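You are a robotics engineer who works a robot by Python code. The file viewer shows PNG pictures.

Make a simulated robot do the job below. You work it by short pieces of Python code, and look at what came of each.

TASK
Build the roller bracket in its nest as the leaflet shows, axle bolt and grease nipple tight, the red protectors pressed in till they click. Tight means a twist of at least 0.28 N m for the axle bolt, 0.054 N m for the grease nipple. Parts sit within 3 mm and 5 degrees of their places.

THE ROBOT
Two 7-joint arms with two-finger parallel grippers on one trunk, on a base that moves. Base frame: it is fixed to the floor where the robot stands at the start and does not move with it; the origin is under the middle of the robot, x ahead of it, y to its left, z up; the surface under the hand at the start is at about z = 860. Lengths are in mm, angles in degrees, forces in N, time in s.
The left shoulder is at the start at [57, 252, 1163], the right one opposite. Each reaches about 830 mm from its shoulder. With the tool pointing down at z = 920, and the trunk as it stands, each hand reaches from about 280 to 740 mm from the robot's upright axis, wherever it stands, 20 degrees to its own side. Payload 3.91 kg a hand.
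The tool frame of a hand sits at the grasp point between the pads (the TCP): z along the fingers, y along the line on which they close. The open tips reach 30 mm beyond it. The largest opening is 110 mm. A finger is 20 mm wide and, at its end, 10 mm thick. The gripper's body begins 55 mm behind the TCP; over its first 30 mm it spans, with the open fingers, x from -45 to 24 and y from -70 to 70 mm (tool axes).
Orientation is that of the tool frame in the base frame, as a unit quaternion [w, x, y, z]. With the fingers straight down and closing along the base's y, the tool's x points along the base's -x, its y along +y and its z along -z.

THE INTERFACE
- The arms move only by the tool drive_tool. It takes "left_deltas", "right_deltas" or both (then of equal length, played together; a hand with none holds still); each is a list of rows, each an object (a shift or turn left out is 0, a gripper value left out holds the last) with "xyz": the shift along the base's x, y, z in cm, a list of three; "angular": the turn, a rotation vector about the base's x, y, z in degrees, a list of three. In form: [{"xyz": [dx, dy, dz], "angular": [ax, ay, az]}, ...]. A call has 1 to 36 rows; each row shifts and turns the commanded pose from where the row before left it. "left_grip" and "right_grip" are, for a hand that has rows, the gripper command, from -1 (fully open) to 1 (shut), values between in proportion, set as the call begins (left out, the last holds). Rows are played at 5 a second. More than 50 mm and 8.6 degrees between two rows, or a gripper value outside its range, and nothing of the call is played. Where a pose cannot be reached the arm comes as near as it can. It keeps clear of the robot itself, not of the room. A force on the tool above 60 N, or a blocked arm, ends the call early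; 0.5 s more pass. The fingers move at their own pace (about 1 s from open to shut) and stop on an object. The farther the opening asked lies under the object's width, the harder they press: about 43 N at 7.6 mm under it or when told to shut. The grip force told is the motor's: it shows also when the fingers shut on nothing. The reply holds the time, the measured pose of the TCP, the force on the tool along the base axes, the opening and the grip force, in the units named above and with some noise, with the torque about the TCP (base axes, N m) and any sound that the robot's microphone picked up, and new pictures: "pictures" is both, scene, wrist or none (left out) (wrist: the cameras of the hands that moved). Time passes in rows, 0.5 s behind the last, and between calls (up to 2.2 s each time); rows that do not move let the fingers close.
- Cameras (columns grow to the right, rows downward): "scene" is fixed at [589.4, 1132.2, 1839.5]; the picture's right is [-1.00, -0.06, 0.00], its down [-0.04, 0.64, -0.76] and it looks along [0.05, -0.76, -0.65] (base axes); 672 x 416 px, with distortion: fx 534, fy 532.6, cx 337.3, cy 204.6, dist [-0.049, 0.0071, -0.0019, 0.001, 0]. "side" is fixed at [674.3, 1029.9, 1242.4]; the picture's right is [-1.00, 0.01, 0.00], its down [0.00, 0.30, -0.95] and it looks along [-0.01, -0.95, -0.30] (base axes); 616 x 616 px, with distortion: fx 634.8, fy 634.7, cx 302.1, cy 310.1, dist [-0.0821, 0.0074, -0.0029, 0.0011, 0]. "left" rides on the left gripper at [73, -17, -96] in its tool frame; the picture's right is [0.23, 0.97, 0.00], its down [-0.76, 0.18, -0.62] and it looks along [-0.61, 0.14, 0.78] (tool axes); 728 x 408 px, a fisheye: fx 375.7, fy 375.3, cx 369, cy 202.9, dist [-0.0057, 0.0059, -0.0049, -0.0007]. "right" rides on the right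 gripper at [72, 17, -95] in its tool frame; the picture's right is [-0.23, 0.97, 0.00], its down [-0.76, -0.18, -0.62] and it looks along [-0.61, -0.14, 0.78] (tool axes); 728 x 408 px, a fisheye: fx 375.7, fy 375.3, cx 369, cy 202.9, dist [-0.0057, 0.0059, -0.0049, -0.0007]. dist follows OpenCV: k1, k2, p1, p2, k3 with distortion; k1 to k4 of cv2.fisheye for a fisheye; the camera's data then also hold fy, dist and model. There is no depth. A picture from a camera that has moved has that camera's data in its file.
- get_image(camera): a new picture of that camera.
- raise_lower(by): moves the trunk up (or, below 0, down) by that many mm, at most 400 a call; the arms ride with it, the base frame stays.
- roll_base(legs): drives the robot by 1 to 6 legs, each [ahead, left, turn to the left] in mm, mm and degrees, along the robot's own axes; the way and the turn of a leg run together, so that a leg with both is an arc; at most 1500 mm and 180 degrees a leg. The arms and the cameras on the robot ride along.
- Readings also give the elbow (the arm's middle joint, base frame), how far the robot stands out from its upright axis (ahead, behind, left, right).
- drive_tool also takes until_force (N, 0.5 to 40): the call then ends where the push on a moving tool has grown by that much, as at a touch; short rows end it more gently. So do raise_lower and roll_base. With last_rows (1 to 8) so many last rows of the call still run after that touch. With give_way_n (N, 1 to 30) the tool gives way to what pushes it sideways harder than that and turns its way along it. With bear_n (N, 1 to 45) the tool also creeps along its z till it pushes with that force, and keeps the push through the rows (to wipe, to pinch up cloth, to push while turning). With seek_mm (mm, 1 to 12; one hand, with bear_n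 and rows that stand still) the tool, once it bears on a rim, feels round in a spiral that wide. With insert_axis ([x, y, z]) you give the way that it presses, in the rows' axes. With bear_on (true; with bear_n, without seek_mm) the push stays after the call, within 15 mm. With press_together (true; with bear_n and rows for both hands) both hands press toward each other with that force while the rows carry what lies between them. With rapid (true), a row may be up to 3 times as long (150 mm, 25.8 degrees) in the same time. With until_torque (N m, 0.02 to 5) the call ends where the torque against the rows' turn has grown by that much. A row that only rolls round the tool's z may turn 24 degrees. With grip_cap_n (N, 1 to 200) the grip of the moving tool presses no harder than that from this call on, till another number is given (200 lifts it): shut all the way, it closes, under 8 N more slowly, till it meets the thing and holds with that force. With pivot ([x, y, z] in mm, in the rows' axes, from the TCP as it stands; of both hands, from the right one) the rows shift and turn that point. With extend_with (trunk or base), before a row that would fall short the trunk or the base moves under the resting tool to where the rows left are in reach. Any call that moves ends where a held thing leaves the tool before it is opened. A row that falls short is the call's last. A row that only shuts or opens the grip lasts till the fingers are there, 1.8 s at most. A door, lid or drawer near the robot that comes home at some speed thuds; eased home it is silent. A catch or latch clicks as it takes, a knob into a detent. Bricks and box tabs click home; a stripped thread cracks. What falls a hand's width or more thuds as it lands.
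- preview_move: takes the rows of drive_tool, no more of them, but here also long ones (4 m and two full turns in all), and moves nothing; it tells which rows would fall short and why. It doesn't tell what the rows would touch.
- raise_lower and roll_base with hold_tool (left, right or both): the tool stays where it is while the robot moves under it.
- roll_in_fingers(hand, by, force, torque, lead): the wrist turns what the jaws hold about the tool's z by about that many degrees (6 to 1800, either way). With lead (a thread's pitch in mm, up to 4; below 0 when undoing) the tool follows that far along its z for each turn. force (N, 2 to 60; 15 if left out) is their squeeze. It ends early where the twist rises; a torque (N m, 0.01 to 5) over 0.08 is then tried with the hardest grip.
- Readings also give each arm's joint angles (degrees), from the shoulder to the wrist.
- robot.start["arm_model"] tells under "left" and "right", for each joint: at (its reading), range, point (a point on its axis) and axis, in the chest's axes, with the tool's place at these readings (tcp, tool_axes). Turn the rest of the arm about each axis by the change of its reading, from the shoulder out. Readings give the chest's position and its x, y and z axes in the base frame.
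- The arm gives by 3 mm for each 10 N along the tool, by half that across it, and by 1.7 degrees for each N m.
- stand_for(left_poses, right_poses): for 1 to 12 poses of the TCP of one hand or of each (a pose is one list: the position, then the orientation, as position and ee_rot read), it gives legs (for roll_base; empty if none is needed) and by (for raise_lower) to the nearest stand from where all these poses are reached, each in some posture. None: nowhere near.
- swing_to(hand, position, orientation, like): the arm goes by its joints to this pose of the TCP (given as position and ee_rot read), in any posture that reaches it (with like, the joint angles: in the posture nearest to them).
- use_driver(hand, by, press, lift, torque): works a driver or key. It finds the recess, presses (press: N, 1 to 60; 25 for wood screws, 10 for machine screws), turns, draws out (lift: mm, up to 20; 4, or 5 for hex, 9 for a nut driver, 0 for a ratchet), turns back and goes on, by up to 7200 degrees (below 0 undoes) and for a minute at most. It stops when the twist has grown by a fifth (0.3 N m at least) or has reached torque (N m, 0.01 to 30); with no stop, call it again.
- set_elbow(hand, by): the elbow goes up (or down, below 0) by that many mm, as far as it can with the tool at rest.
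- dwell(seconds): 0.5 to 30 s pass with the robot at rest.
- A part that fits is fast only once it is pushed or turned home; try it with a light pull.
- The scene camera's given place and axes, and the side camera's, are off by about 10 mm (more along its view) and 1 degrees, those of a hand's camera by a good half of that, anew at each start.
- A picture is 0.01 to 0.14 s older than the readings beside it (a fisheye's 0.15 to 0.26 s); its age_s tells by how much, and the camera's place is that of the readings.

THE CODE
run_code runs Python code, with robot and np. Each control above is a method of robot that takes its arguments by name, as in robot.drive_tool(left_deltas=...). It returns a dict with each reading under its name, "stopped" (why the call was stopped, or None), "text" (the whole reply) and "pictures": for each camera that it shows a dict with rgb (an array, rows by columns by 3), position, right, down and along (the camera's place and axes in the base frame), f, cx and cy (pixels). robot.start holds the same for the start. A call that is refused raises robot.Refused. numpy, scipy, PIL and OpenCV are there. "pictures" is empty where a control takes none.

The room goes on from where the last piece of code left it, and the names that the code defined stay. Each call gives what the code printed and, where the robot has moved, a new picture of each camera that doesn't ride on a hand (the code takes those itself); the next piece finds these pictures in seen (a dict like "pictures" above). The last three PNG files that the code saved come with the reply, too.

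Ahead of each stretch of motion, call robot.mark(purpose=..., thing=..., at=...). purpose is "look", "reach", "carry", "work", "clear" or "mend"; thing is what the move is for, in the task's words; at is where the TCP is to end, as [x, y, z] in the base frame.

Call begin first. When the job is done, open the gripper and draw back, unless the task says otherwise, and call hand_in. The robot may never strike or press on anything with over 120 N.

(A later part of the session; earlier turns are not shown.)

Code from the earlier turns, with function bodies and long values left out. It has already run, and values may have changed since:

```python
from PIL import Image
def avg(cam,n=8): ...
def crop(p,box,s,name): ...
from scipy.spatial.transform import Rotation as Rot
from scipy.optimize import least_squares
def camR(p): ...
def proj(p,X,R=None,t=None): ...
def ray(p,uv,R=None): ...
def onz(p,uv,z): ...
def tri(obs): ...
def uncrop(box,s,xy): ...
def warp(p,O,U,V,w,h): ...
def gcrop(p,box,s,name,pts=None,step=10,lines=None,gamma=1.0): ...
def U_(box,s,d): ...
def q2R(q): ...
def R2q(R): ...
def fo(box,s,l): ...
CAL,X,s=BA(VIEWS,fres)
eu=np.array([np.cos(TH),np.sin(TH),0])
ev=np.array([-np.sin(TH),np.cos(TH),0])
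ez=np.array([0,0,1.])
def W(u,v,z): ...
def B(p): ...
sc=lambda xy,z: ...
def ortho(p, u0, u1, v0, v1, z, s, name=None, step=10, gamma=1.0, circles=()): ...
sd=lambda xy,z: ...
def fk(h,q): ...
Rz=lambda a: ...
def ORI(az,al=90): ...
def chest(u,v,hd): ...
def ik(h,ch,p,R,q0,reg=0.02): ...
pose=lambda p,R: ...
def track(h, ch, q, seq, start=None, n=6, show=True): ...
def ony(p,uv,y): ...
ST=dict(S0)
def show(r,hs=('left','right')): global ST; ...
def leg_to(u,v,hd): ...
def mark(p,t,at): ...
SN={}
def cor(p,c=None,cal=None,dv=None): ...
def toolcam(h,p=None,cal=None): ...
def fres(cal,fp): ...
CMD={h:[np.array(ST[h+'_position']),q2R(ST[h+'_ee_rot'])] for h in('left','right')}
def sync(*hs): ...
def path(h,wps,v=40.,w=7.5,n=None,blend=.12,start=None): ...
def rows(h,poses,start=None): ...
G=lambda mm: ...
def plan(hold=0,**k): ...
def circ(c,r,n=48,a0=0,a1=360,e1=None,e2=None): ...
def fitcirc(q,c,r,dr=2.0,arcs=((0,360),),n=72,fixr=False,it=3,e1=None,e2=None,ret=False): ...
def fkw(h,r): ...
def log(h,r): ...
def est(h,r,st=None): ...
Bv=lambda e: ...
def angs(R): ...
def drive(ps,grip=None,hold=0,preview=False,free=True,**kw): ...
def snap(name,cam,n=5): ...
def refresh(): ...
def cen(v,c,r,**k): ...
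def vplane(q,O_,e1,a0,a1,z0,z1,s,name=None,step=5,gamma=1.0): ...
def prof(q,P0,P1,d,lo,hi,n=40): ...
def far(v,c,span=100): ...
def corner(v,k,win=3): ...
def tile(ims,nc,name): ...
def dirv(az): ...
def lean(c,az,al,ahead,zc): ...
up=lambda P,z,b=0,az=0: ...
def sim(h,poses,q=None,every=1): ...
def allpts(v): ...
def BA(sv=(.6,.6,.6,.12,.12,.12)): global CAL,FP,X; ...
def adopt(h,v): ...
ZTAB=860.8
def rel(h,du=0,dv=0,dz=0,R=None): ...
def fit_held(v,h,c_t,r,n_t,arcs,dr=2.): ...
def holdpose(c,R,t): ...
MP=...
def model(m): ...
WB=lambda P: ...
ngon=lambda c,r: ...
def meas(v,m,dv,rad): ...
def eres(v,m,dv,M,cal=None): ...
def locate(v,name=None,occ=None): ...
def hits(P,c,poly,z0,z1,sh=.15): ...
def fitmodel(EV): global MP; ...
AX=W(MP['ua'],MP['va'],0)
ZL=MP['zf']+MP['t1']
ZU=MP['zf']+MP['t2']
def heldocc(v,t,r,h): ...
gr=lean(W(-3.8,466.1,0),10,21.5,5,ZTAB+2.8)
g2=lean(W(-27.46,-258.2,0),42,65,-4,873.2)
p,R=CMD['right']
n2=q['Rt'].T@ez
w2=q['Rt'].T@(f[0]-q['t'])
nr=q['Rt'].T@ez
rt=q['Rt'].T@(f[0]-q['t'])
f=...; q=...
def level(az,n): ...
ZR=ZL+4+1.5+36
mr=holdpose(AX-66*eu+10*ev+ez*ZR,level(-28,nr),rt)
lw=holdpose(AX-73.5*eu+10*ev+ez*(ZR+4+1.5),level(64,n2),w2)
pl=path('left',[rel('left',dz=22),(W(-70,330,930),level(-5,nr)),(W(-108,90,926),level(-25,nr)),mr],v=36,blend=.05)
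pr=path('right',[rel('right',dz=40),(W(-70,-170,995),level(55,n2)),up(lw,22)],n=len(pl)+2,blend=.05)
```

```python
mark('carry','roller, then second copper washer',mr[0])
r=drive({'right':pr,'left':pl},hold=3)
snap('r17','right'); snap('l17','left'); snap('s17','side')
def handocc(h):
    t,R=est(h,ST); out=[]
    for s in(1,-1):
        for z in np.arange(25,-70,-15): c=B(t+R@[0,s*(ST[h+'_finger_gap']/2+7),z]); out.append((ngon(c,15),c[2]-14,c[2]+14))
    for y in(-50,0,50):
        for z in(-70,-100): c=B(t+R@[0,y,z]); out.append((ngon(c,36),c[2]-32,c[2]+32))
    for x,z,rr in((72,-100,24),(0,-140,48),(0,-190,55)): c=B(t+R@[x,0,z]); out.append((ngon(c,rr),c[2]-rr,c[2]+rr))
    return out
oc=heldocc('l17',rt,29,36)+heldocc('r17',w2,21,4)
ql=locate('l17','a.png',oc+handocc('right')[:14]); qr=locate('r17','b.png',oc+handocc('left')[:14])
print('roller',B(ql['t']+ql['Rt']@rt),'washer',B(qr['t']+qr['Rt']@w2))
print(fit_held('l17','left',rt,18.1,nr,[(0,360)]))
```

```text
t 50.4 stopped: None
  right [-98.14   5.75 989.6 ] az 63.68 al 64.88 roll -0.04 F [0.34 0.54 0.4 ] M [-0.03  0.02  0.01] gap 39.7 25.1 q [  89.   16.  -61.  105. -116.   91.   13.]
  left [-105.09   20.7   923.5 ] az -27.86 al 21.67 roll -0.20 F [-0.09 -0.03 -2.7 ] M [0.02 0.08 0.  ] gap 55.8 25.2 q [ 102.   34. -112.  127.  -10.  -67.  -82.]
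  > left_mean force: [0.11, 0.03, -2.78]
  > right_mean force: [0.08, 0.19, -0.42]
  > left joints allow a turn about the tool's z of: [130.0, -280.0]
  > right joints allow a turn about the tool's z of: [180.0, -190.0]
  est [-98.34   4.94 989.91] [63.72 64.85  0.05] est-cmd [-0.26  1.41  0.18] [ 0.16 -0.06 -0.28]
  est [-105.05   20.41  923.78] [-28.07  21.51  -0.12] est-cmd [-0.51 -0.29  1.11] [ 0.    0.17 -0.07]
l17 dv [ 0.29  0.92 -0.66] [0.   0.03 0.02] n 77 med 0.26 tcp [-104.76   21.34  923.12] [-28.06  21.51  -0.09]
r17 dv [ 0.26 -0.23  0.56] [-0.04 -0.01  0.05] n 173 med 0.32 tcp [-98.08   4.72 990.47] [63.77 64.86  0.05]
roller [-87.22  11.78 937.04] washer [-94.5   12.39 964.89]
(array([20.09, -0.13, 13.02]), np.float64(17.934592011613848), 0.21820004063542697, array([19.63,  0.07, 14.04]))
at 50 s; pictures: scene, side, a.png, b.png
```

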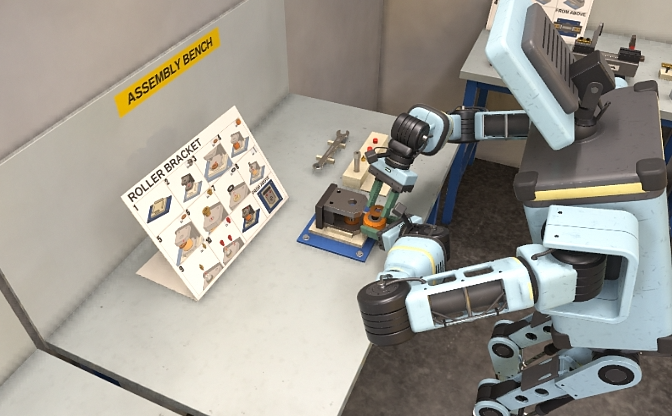

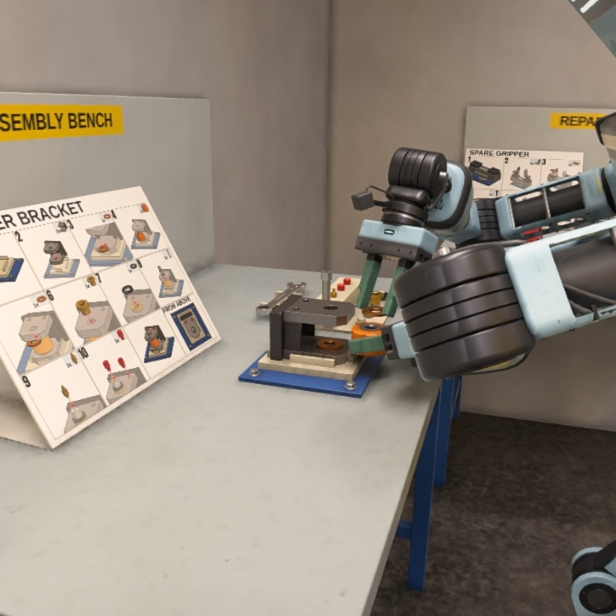

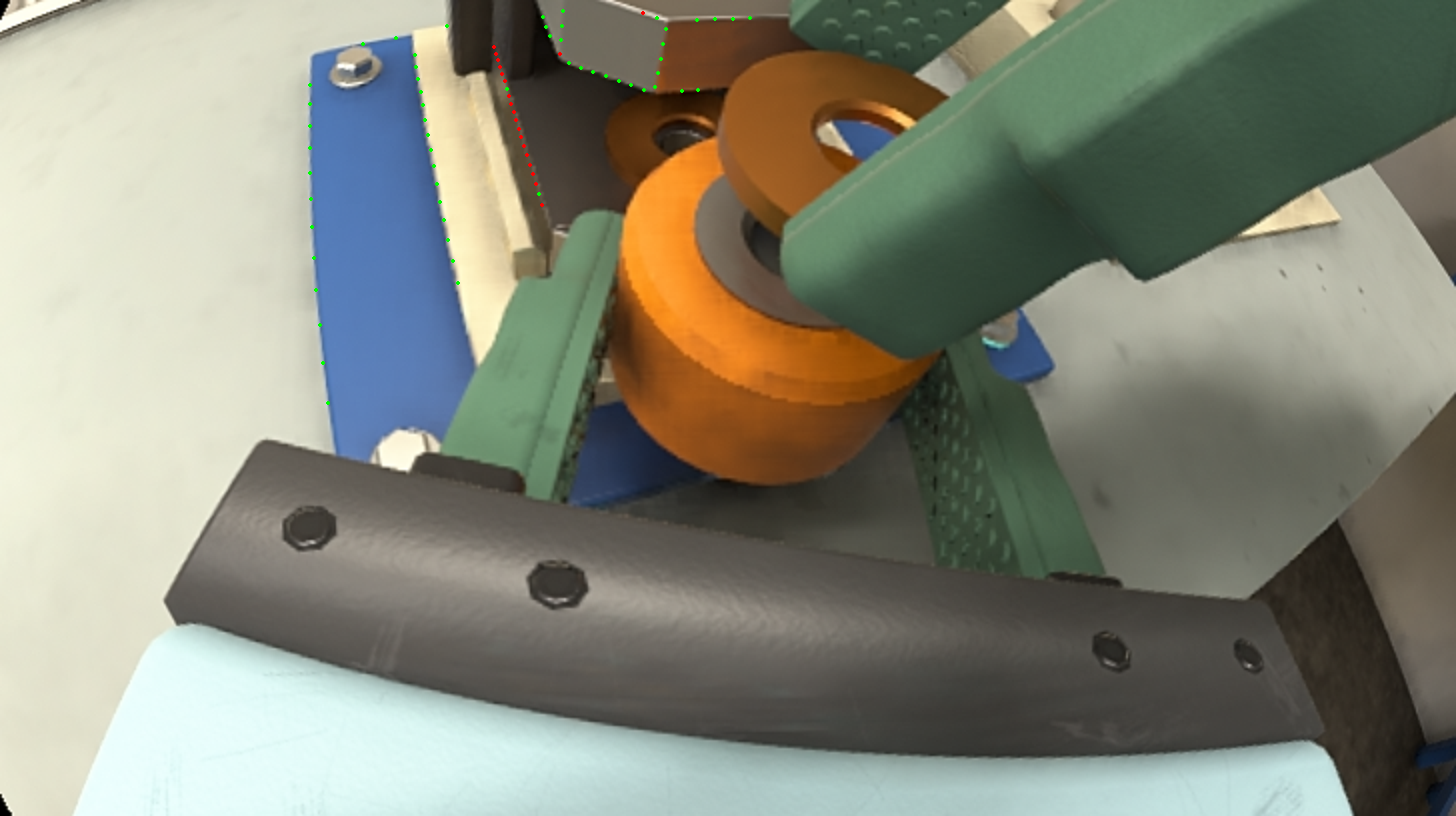

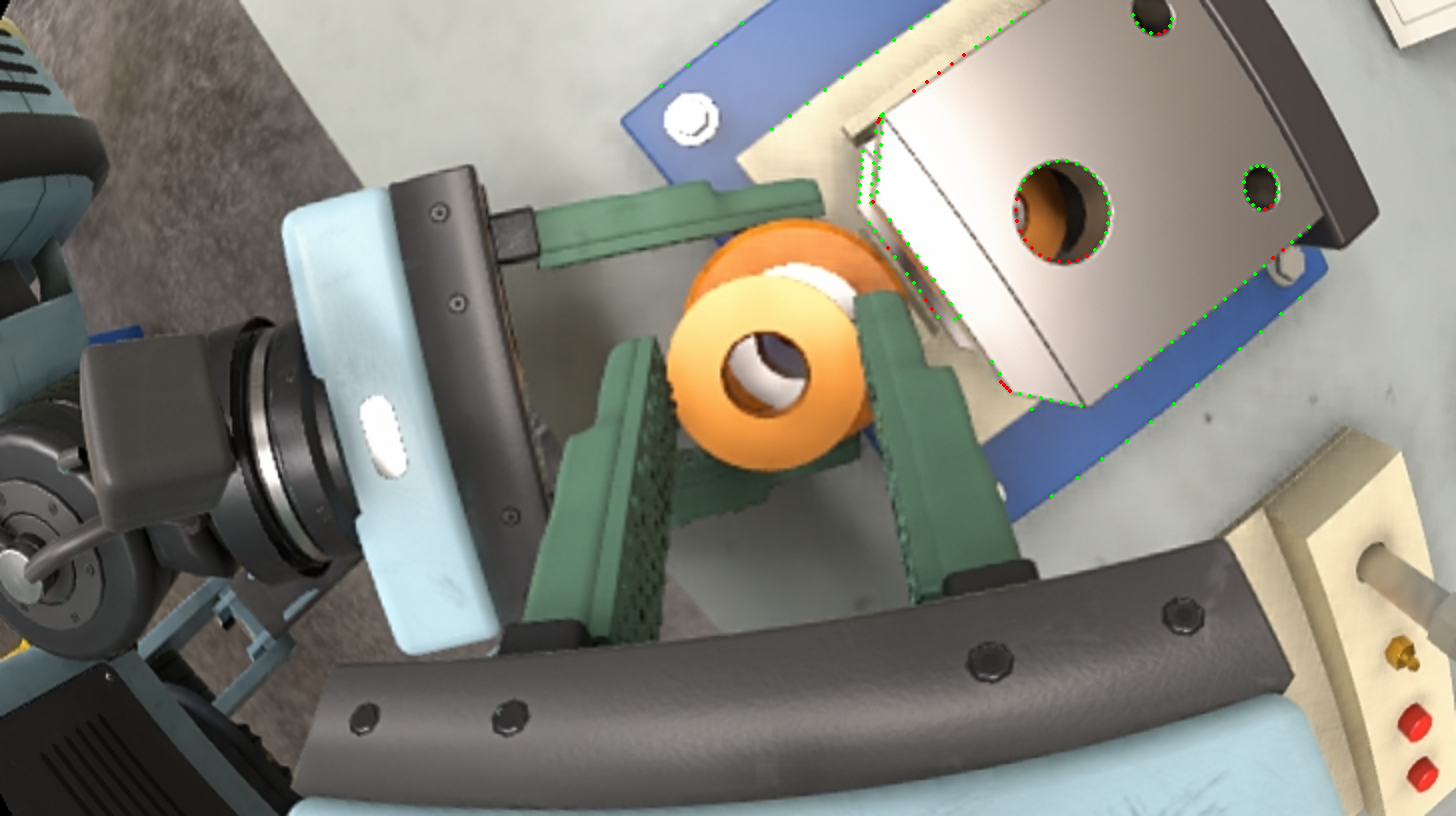

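```python
def roller_state(v,top=True):
    q=toolcam('left',SN[v]); e2=np.array([0,1.,0]); e1=np.cross(e2,nr); e1/=np.linalg.norm(e1); out=[]
    for z,r_,arcs in[(0,18.05,[(-150,10)]),(-3.3,29,[(-70,40)]),(-32.9,29,[(-60,40)])][0 if top else 1:]:
        c,_,err=fitcirc(q,rt+nr*z,r_,dr=1.2,arcs=arcs,e1=e1,e2=e2,fixr=True,n=200); d=c-rt-nr*z; out.append((z,round(d@e1,2),round(d@e2,2),round(err,2)))
    print(v,np.array(out).tolist())
roller_state('l16'); roller_state('l17')
ims=[]
for v in('l16','l17'):
    gcrop(SN[v],(280,50,500,260),3.5,'t.png'); ims.append(Image.open('t.png').copy())
tile(ims,2,'t.png')
```

```text
l16 [[0.0, 0.38, -0.02, 0.17], [-3.3, 0.33, -0.08, 0.13], [-32.9, 0.26, -0.16, 0.09]]
l17 [[0.0, 0.51, -0.05, 0.13], [-3.3, 0.33, -0.05, 0.1], [-32.9, 0.44, -0.05, 0.1]]
at 50 s; pictures: t.png
```

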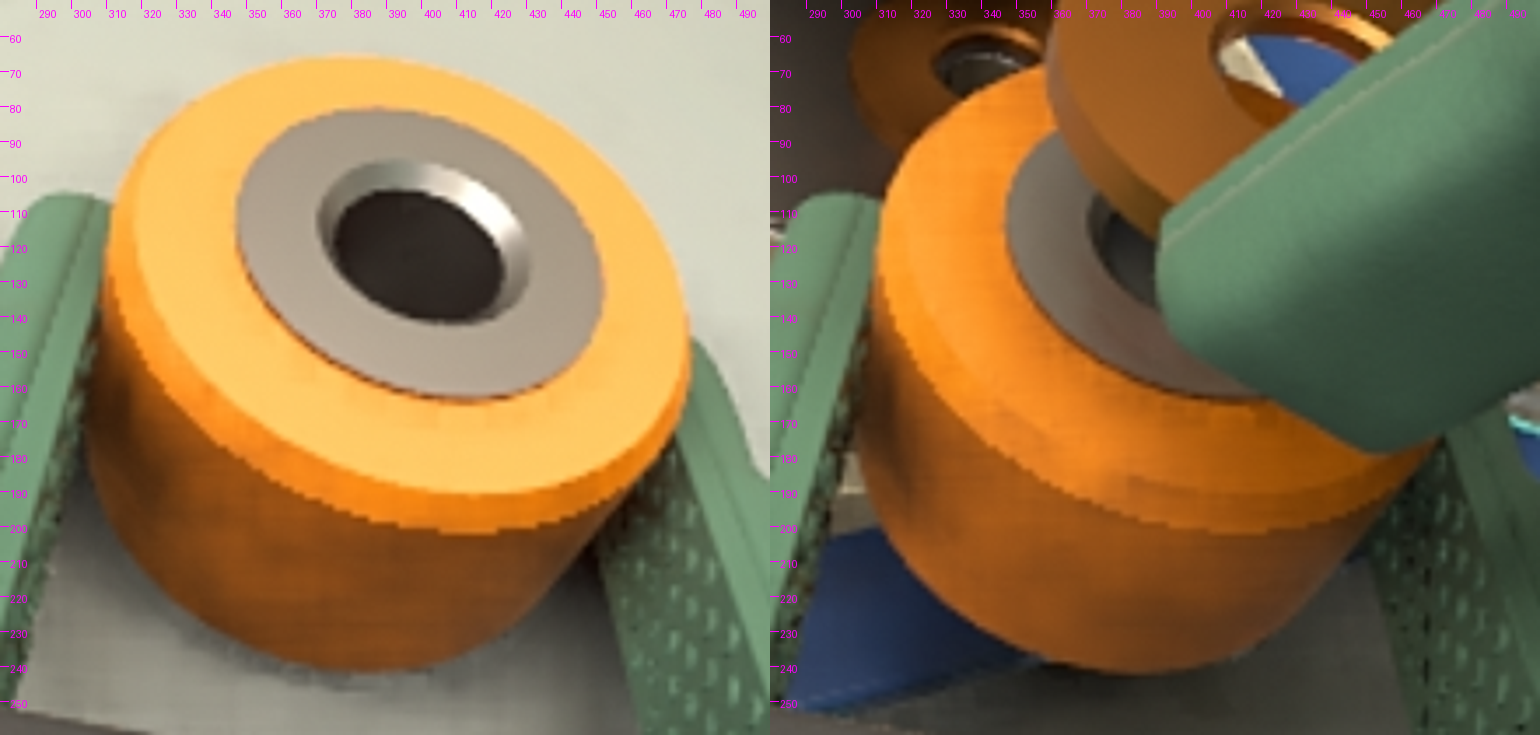

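```python
e1=np.cross([0,1,0],nr); rt=rt+.35*e1+np.array([0,-.06,0])
adopt('right','r17'); adopt('left','l17'); rc=ql['t']+ql['Rt']@rt; print(B(rc))
lw=holdpose(rc-6.5*eu+ez*(4+2.7),level(64,n2),w2)
mark('carry','second copper washer',lw[0])
r=drive({'right':path('right',[lw],v=7)},hold=1,free=False)
print(r['left_wrist_force'])
snap('r18a','right')
mark('clear','second copper washer',up(lw,25)[0])
r=drive({'right':[]},grip={'right':47},hold=1,free=False)
r=drive({'right':path('right',[up(lw,14),up(lw,30,8,64)],v=14)},hold=2)
snap('r18','right'); snap('l18','left'); snap('s18','side')
oc=heldocc('l18',rt+4*nr,29,40)
ql=locate('l18','a.png',oc+handocc('right')[:14]); qr=locate('r18','b.png',oc+handocc('left')[:14])
rc=ql['t']+ql['Rt']@rt; print('roller',B(rc))
for v,q in(('l18',ql),('r18',qr)):
    f=fitcirc(q,rc-6.5*eu+4*ez,9.4,dr=2); print(v,B(f[0]),f[1:])
gcrop(SN['s18'],(280,280,420,390),10,'c.png',gamma=.7)
```

```text
[-87.5   11.99 937.04]
t 51.7 stopped: None
  right [-98.14   5.44 968.  ] az 64.18 al 65.20 roll 0.56 F [ 0.25 -0.12 -0.1 ] M [-0.01 -0.03 -0.02] gap 39.7 24.7 q [  87.   17.  -62.  105. -118.   89.   12.]
  > right joints allow a turn about the tool's z of: [180.0, -190.0]
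  est [-97.96   4.11 969.08] [64.27 65.15  0.47] est-cmd [-0.41 -0.27 -0.26] [-0.35 -0.14  0.27]
[0.5, -1.0, -3.0]
t 52.3 stopped: None
  right [-97.98   5.28 967.9 ] az 64.18 al 65.20 roll 0.56 F [-0.1   0.28 -0.1 ] M [ 0.03  0.   -0.01] gap 46.9 0.0 q [  87.   17.  -62.  105. -118.   89.   12.]
  > left_mean force: [0.37, 0.09, -3.87]
  > right_mean force: [-0.02, -0.22, 0.01]
  > right joints allow a turn about the tool's z of: [180.0, -190.0]
  est [-97.63   3.97 968.76] [64.19 65.19  0.45] est-cmd [-0.09 -0.41 -0.59] [-0.36 -0.09  0.19]
t 53.6 stopped: None
  right [-101.98   -3.08  999.4 ] az 64.18 al 65.20 roll 0.56 F [-0.23  0.66  0.4 ] M [-0.01 -0.01  0.  ] gap 46.9 0.1 q [  90.   17.  -60.  106. -115.   92.   13.]
  > left_mean force: [0.18, 0.09, -3.64]
  > right_mean force: [-0.4, 0.02, 0.35]
  > right joints allow a turn about the tool's z of: [170.0, -190.0]
  est [-101.29   -3.88  998.  ] [64.2  65.19  0.44] est-cmd [-0.24 -1.07 -1.34] [-0.35 -0.09  0.2 ]
l18 dv [-0.29  0.64 -0.68] [-0.01  0.02  0.01] n 96 med 0.24 tcp [-104.57   21.32  922.89] [-28.02  21.49  -0.12]
r18 dv [ 0.41 -0.38  1.36] [-0.05 -0.02  0.03] n 156 med 0.34 tcp [-100.88   -4.27  999.36] [64.25 65.2   0.42]
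roller [-87.31  11.98 936.82]
l18 [-94.28  12.11 940.82] (np.float64(8.420915100947699), 0.14766560221711433)
r18 [-93.54  11.42 940.82] (np.float64(8.739021944127781), 0.18504486661902764)
at 54 s; pictures: scene, side, a.png, b.png, c.png
```

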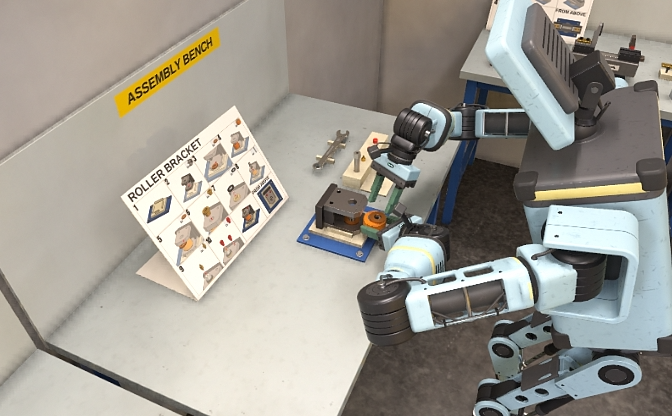

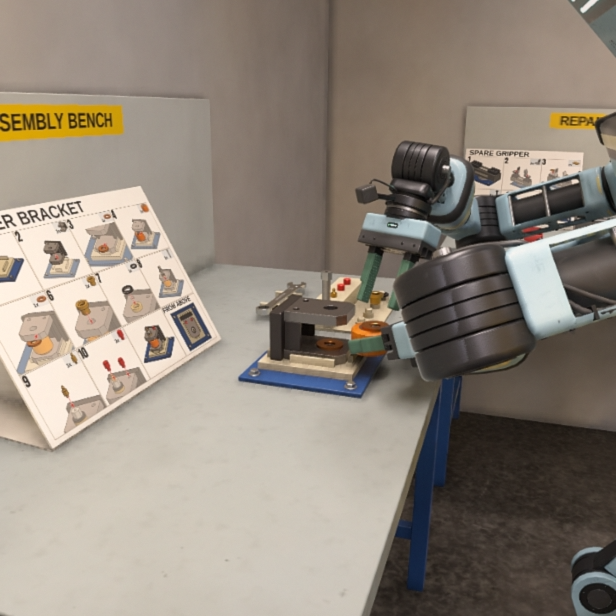

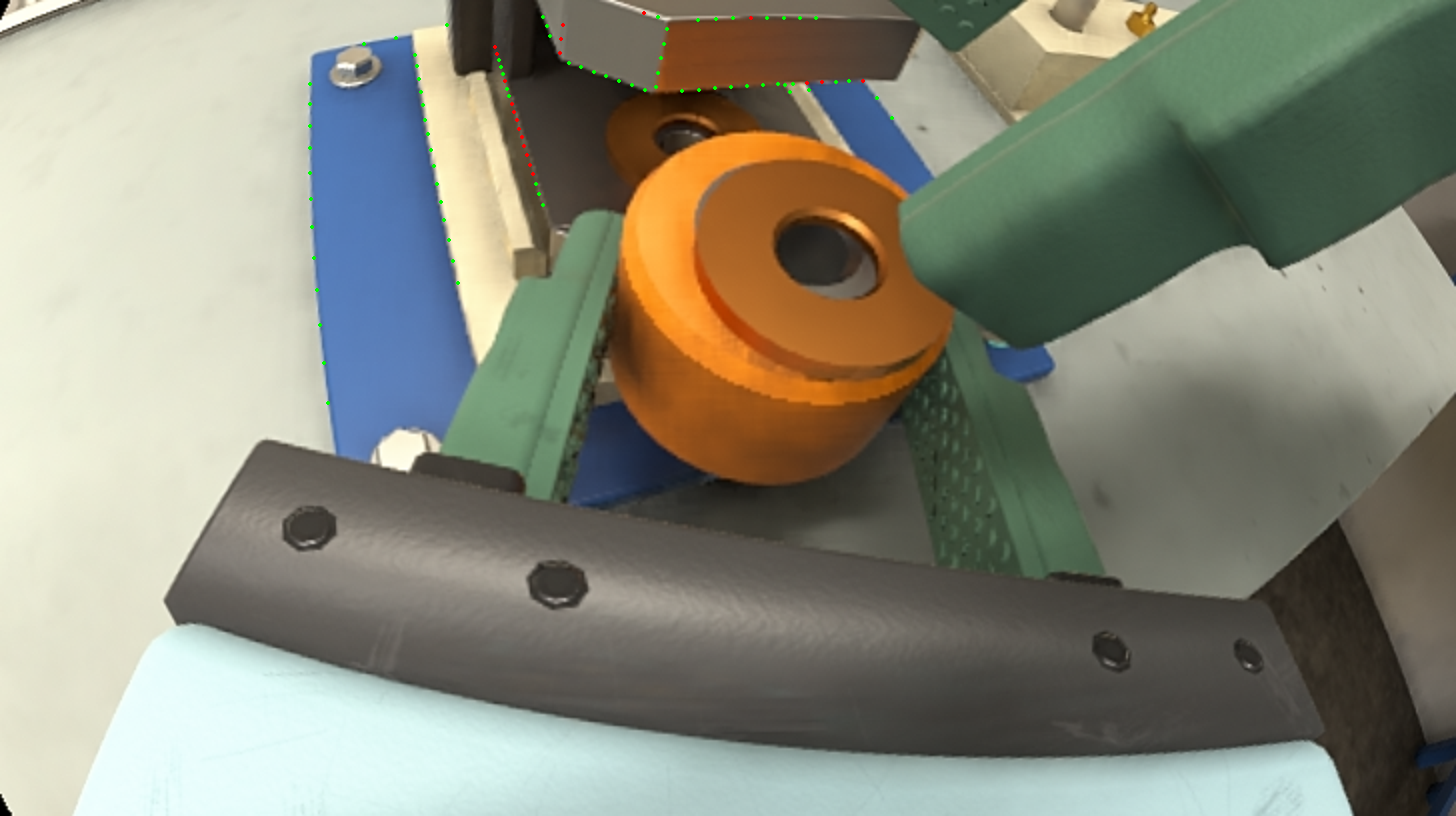

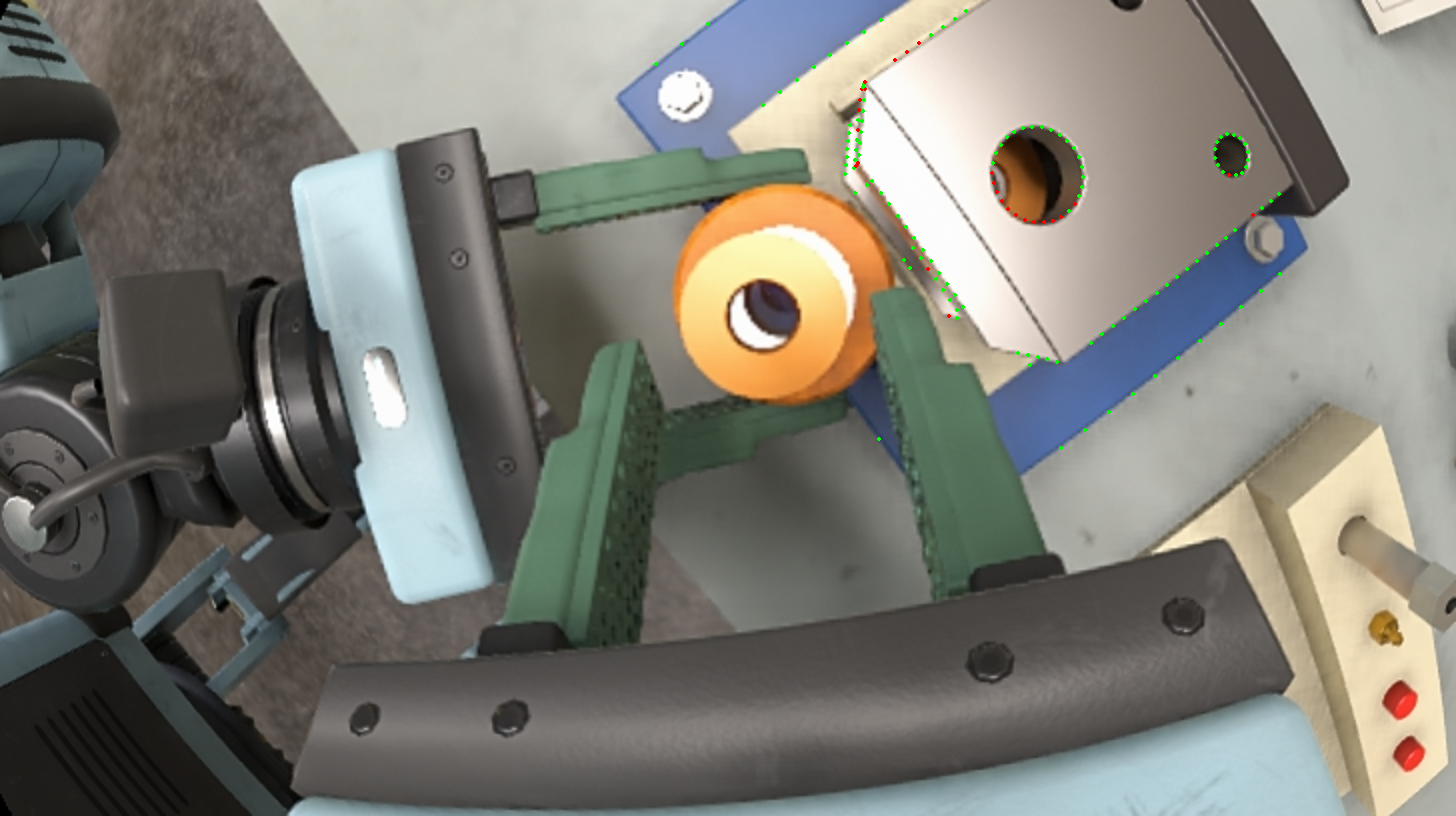

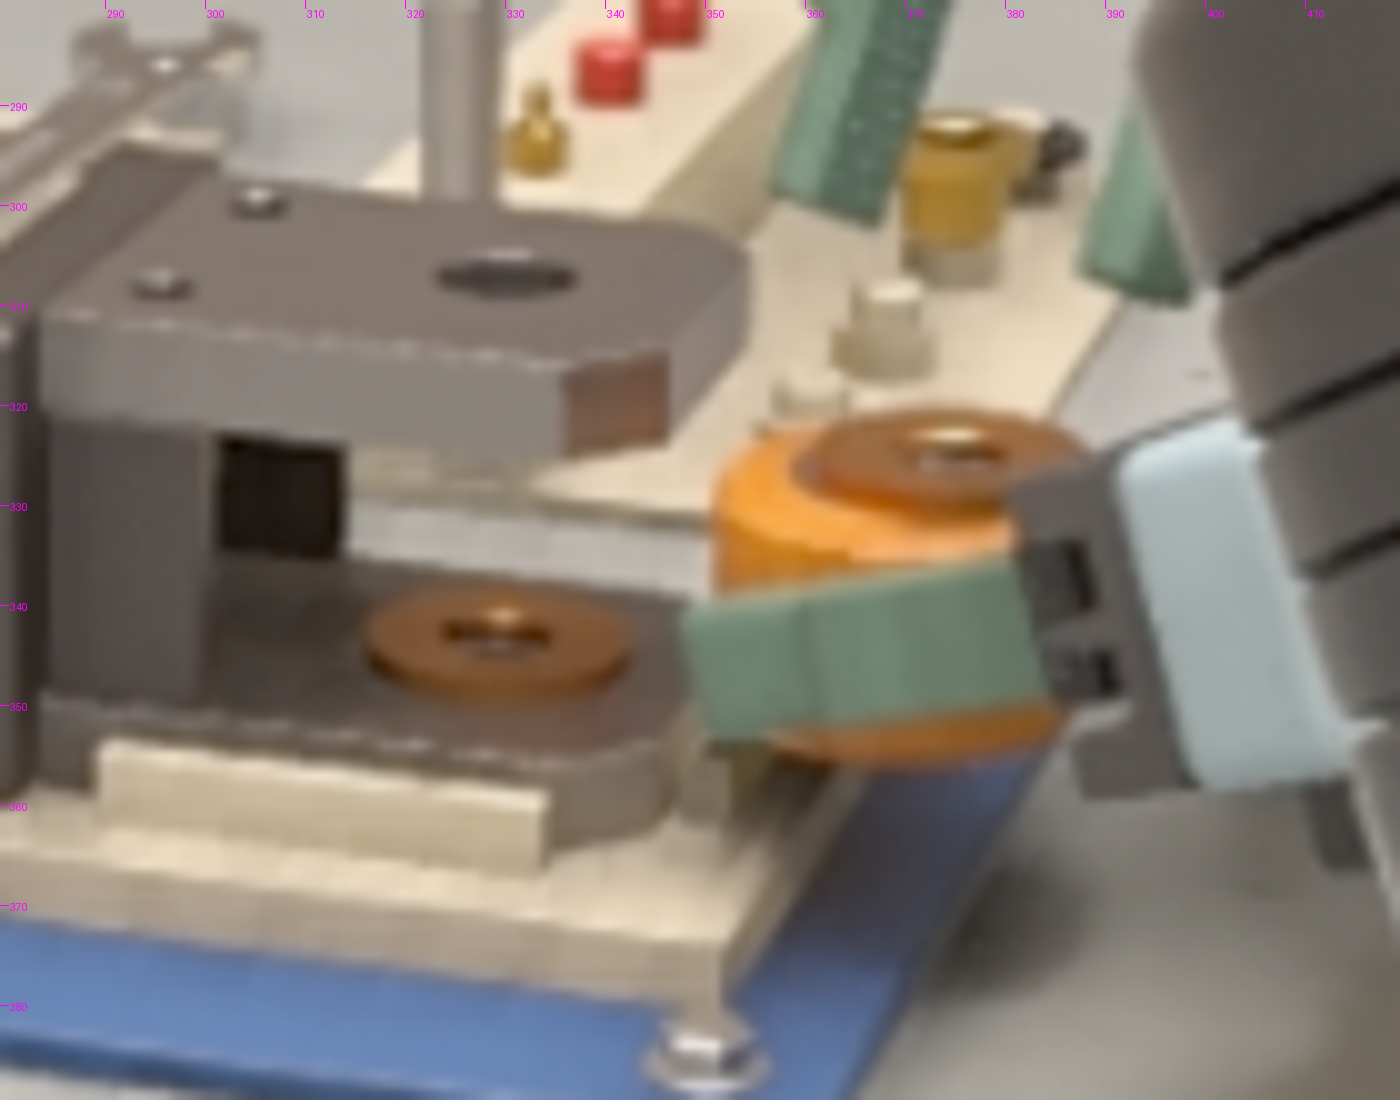

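```python
def fit3(views,c,r,dr=1.2):
    """one level circle from several views: [(q,arcs)]"""
    R_=[]
    for q,arcs in views:
        P=fitcirc(q,c,r,dr=dr,arcs=arcs,n=160,fixr=True,ret=True)[3]; R_.append((q['position'],P-q['position']))
    def f(x): return np.concatenate([np.linalg.norm((o+d*((x[2]-o[2])/d[:,2])[:,None])[:,:2]-x[:2],axis=1)-x[3] for o,d in R_])
    s=least_squares(f,[*c,r],loss='cauchy',f_scale=.15); return B(s.x[:3]),s.x[3],np.median(abs(s.fun))
wc=rc-6.5*eu+4*ez
print('washer',fit3([(ql,[(-50,60)]),(qr,[(-30,200)])],wc,21))
print('chamfer',fit3([(ql,[(100,190)]),(qr,[(0,170)])],rc-3.3*ez,29),B(rc-3.3*ez))
# side camera local shift
def locside(v,occ):
    p=SN[v]; p['occ']=occ; c=p['cam']; base=CAL[c].copy(); x=np.zeros(3)
    for rad in(3,2):
        M=meas(v,MP,None,rad); P=WB(model(MP)[0][M[0]])
        f=lambda x:np.r_[((proj(cor(p,cal=base+np.r_[x,0,0,0]),P)-M[1])*M[2]).sum(1),x/[3,3,3]]
        s=least_squares(f,x,loss='cauchy',f_scale=.3); x=s.x; CAL[c]=base+np.r_[x,0,0,0]
    q=cor(p); CAL[c]=base; print('side shift',x,len(P),np.median(abs(s.fun))); return q
qs=locside('s13',[]); QS={k:qs[k] for k in('position','right','down','along')}
def sideq(v): return {**SN[v],**QS}
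qs=sideq('s18'); d=(qs['position']-rc)*[1,1,0]; d/=np.linalg.norm(d); e=np.cross(ez,d)
print('roller bottom edge (-32.9)',prof(qs,rc+d*28.9-e*3,rc+d*28.9+e*3,ez,-38,-27))
print('washer2 far edge (0)',prof(qs,wc-d*20.9-e*3,wc-d*20.9+e*3,ez,-3,3))
w1=W(-20.6,1.3,ZL+4); print('washer1 far edge (0)',prof(qs,w1-d*20.9-e*3,w1-d*20.9+e*3,ez,-3,3), prof(qs,w1+d*20.9-e*3,w1+d*20.9+e*3,ez,-7,3))
print('cheek underside',prof(qs,AX+40*ev-15*eu,AX+40*ev+10*eu,ez,ZU-3,ZU+3),ZU)
for v in('r9a','r15','r16'):
    print(v)
gcrop(SN['r15'],(420,0,728,220),5,'a.png',pts=allpts('r15'))
```

```text
washer (array([-94.25,  11.34, 941.44]), np.float64(20.940574129714406), np.float64(0.14101185661162852))
chamfer (array([-87.42,  12.03, 933.39]), np.float64(28.762617619057217), np.float64(0.11044453749607186)) [-87.31  11.98 933.52]
side shift [ 0.4  -0.13  3.27] 321 0.2278402942462836
roller bottom edge (-32.9) [(-35.9, 19.5), (-28.4, 17.8)]
washer2 far edge (0) [(0.25, 64.0)]
washer1 far edge (0) [] [(-4.15, 6.7), (0.8, 7.5)]
cheek underside [(942.44, 8.0)] 942.185011866743
r9a
r15
r16
at 54 s; pictures: a.png
```

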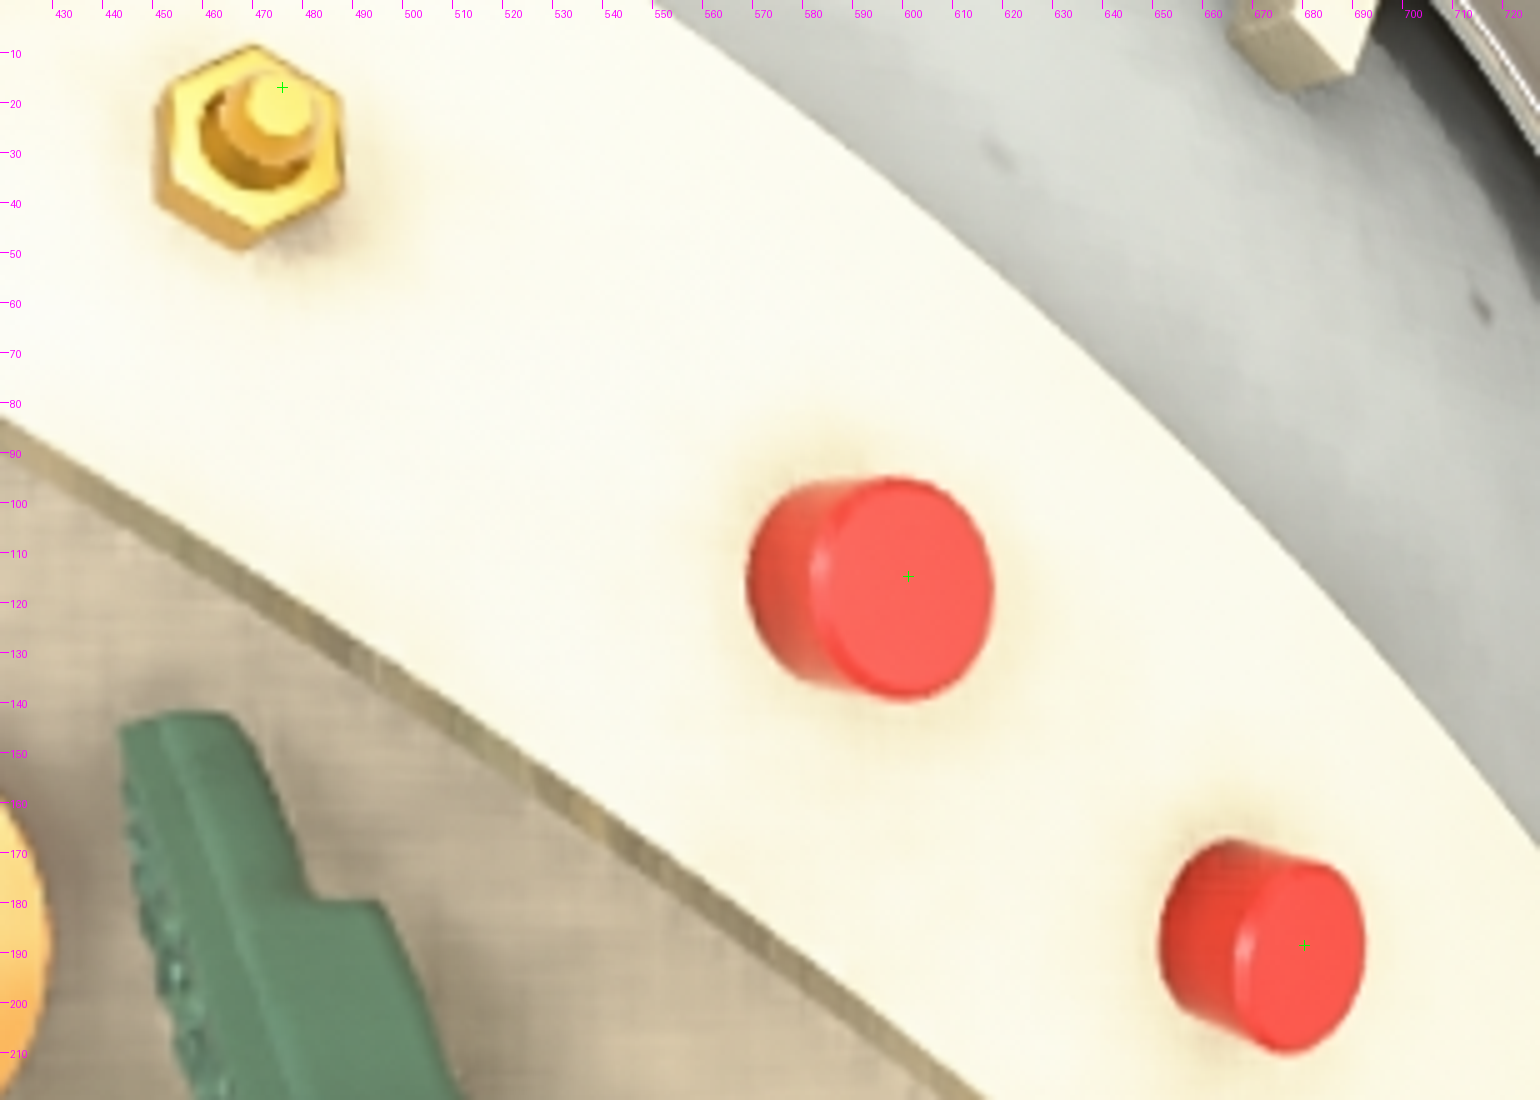

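```python
q=cor(SN['l17']); qq=cor(SN['r17']); c=qq['t']+qq['Rt']@w2
f=fitcirc(q,c,21,arcs=[(-50,60)],fixr=True,n=200); print(B(f[0]),B(c)); print(fit3([(q,[(-50,60)]),(qq,[(0,130),(190,300)])],c,21))
for a in(110,125,140): print(a,prof(q,f[0]+dirv(a-2)*21,f[0]+dirv(a+2)*21,ez,-7,3))
f=fitcirc(ql,wc,21,arcs=[(-70,60)],fixr=True,n=200); print(B(f[0]),f[1:])
for a in(130,150,170,185): print(a,prof(ql,f[0]+dirv(a-2)*21,f[0]+dirv(a+2)*21,ez,-7,3))
f=fitcirc(qr,wc,21,arcs=[(-30,200)],n=200); print(B(f[0]),f[1:])
q=cor(SN['r13']); f=fitcirc(q,w1,21,arcs=[(110,150),(290,340)],fixr=True)
for a in(200,222,240): print(a,prof(q,f[0]+dirv(a-3)*21,f[0]+dirv(a+3)*21,ez,-7,3))
L=lambda q:[proj(q,circ(c_,r_)) for c_,r_ in[(wc,21),(wc-4*ez,21),(rc-3.2*ez,29),(rc-.5*ez,26.9),(rc-32.9*ez,29),(rc-35.5*ez,26.9)]]
gcrop(SN['l18'],(290,50,500,255),6,'a.png',lines=L(ql)); gcrop(SN['s18'],(340,312,400,364),20,'b.png',lines=L(qs)); gcrop(SN['r18'],(325,80,460,215),9,'c.png',lines=L(qr)[:1]+L(qr)[2:3])
```

```text
[-94.76  12.79 964.89] [-94.5   12.39 964.89]
(array([-94.46,  12.31, 964.59]), np.float64(21.115264557847112), np.float64(0.09791451667967621))
110 [(-3.9, 112.7), (0.15, 80.6)]
125 [(-6.45, 9.2), (-5.65, 10.1), (-4.1, 5.9), (-1.45, 6.6), (-0.35, 6.9), (0.35, 7.4), (0.7, 5.5), (1.05, 8.6), (1.55, 16.8), (2.0, 5.1), (2.35, 7.7)]
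140 [(-5.35, 15.3), (-3.75, 7.9), (-2.7, 8.8), (-1.9, 11.0), (-0.1, 8.6), (0.95, 7.6), (1.6, 8.8), (2.7, 5.9)]
[-93.08  11.84 940.82] (21, 0.2204085790913446)
130 [(-3.8, 51.3), (0.25, 65.6)]
150 [(-5.7, 53.3), (-0.35, 53.2)]
170 [(-4.9, 40.6), (-0.45, 42.7), (0.7, 12.2)]
185 [(-5.4, 40.7), (-1.35, 63.3)]
[-94.35  11.29 940.82] (np.float64(21.010079608745617), 0.10577293937986099)
200 [(-4.4, 37.9), (-0.4, 38.2)]
222 [(-5.0, 9.9), (-0.9, 50.1)]
240 [(-4.15, 20.3), (-0.45, 70.3)]
at 54 s; pictures: a.png, b.png, c.png
```

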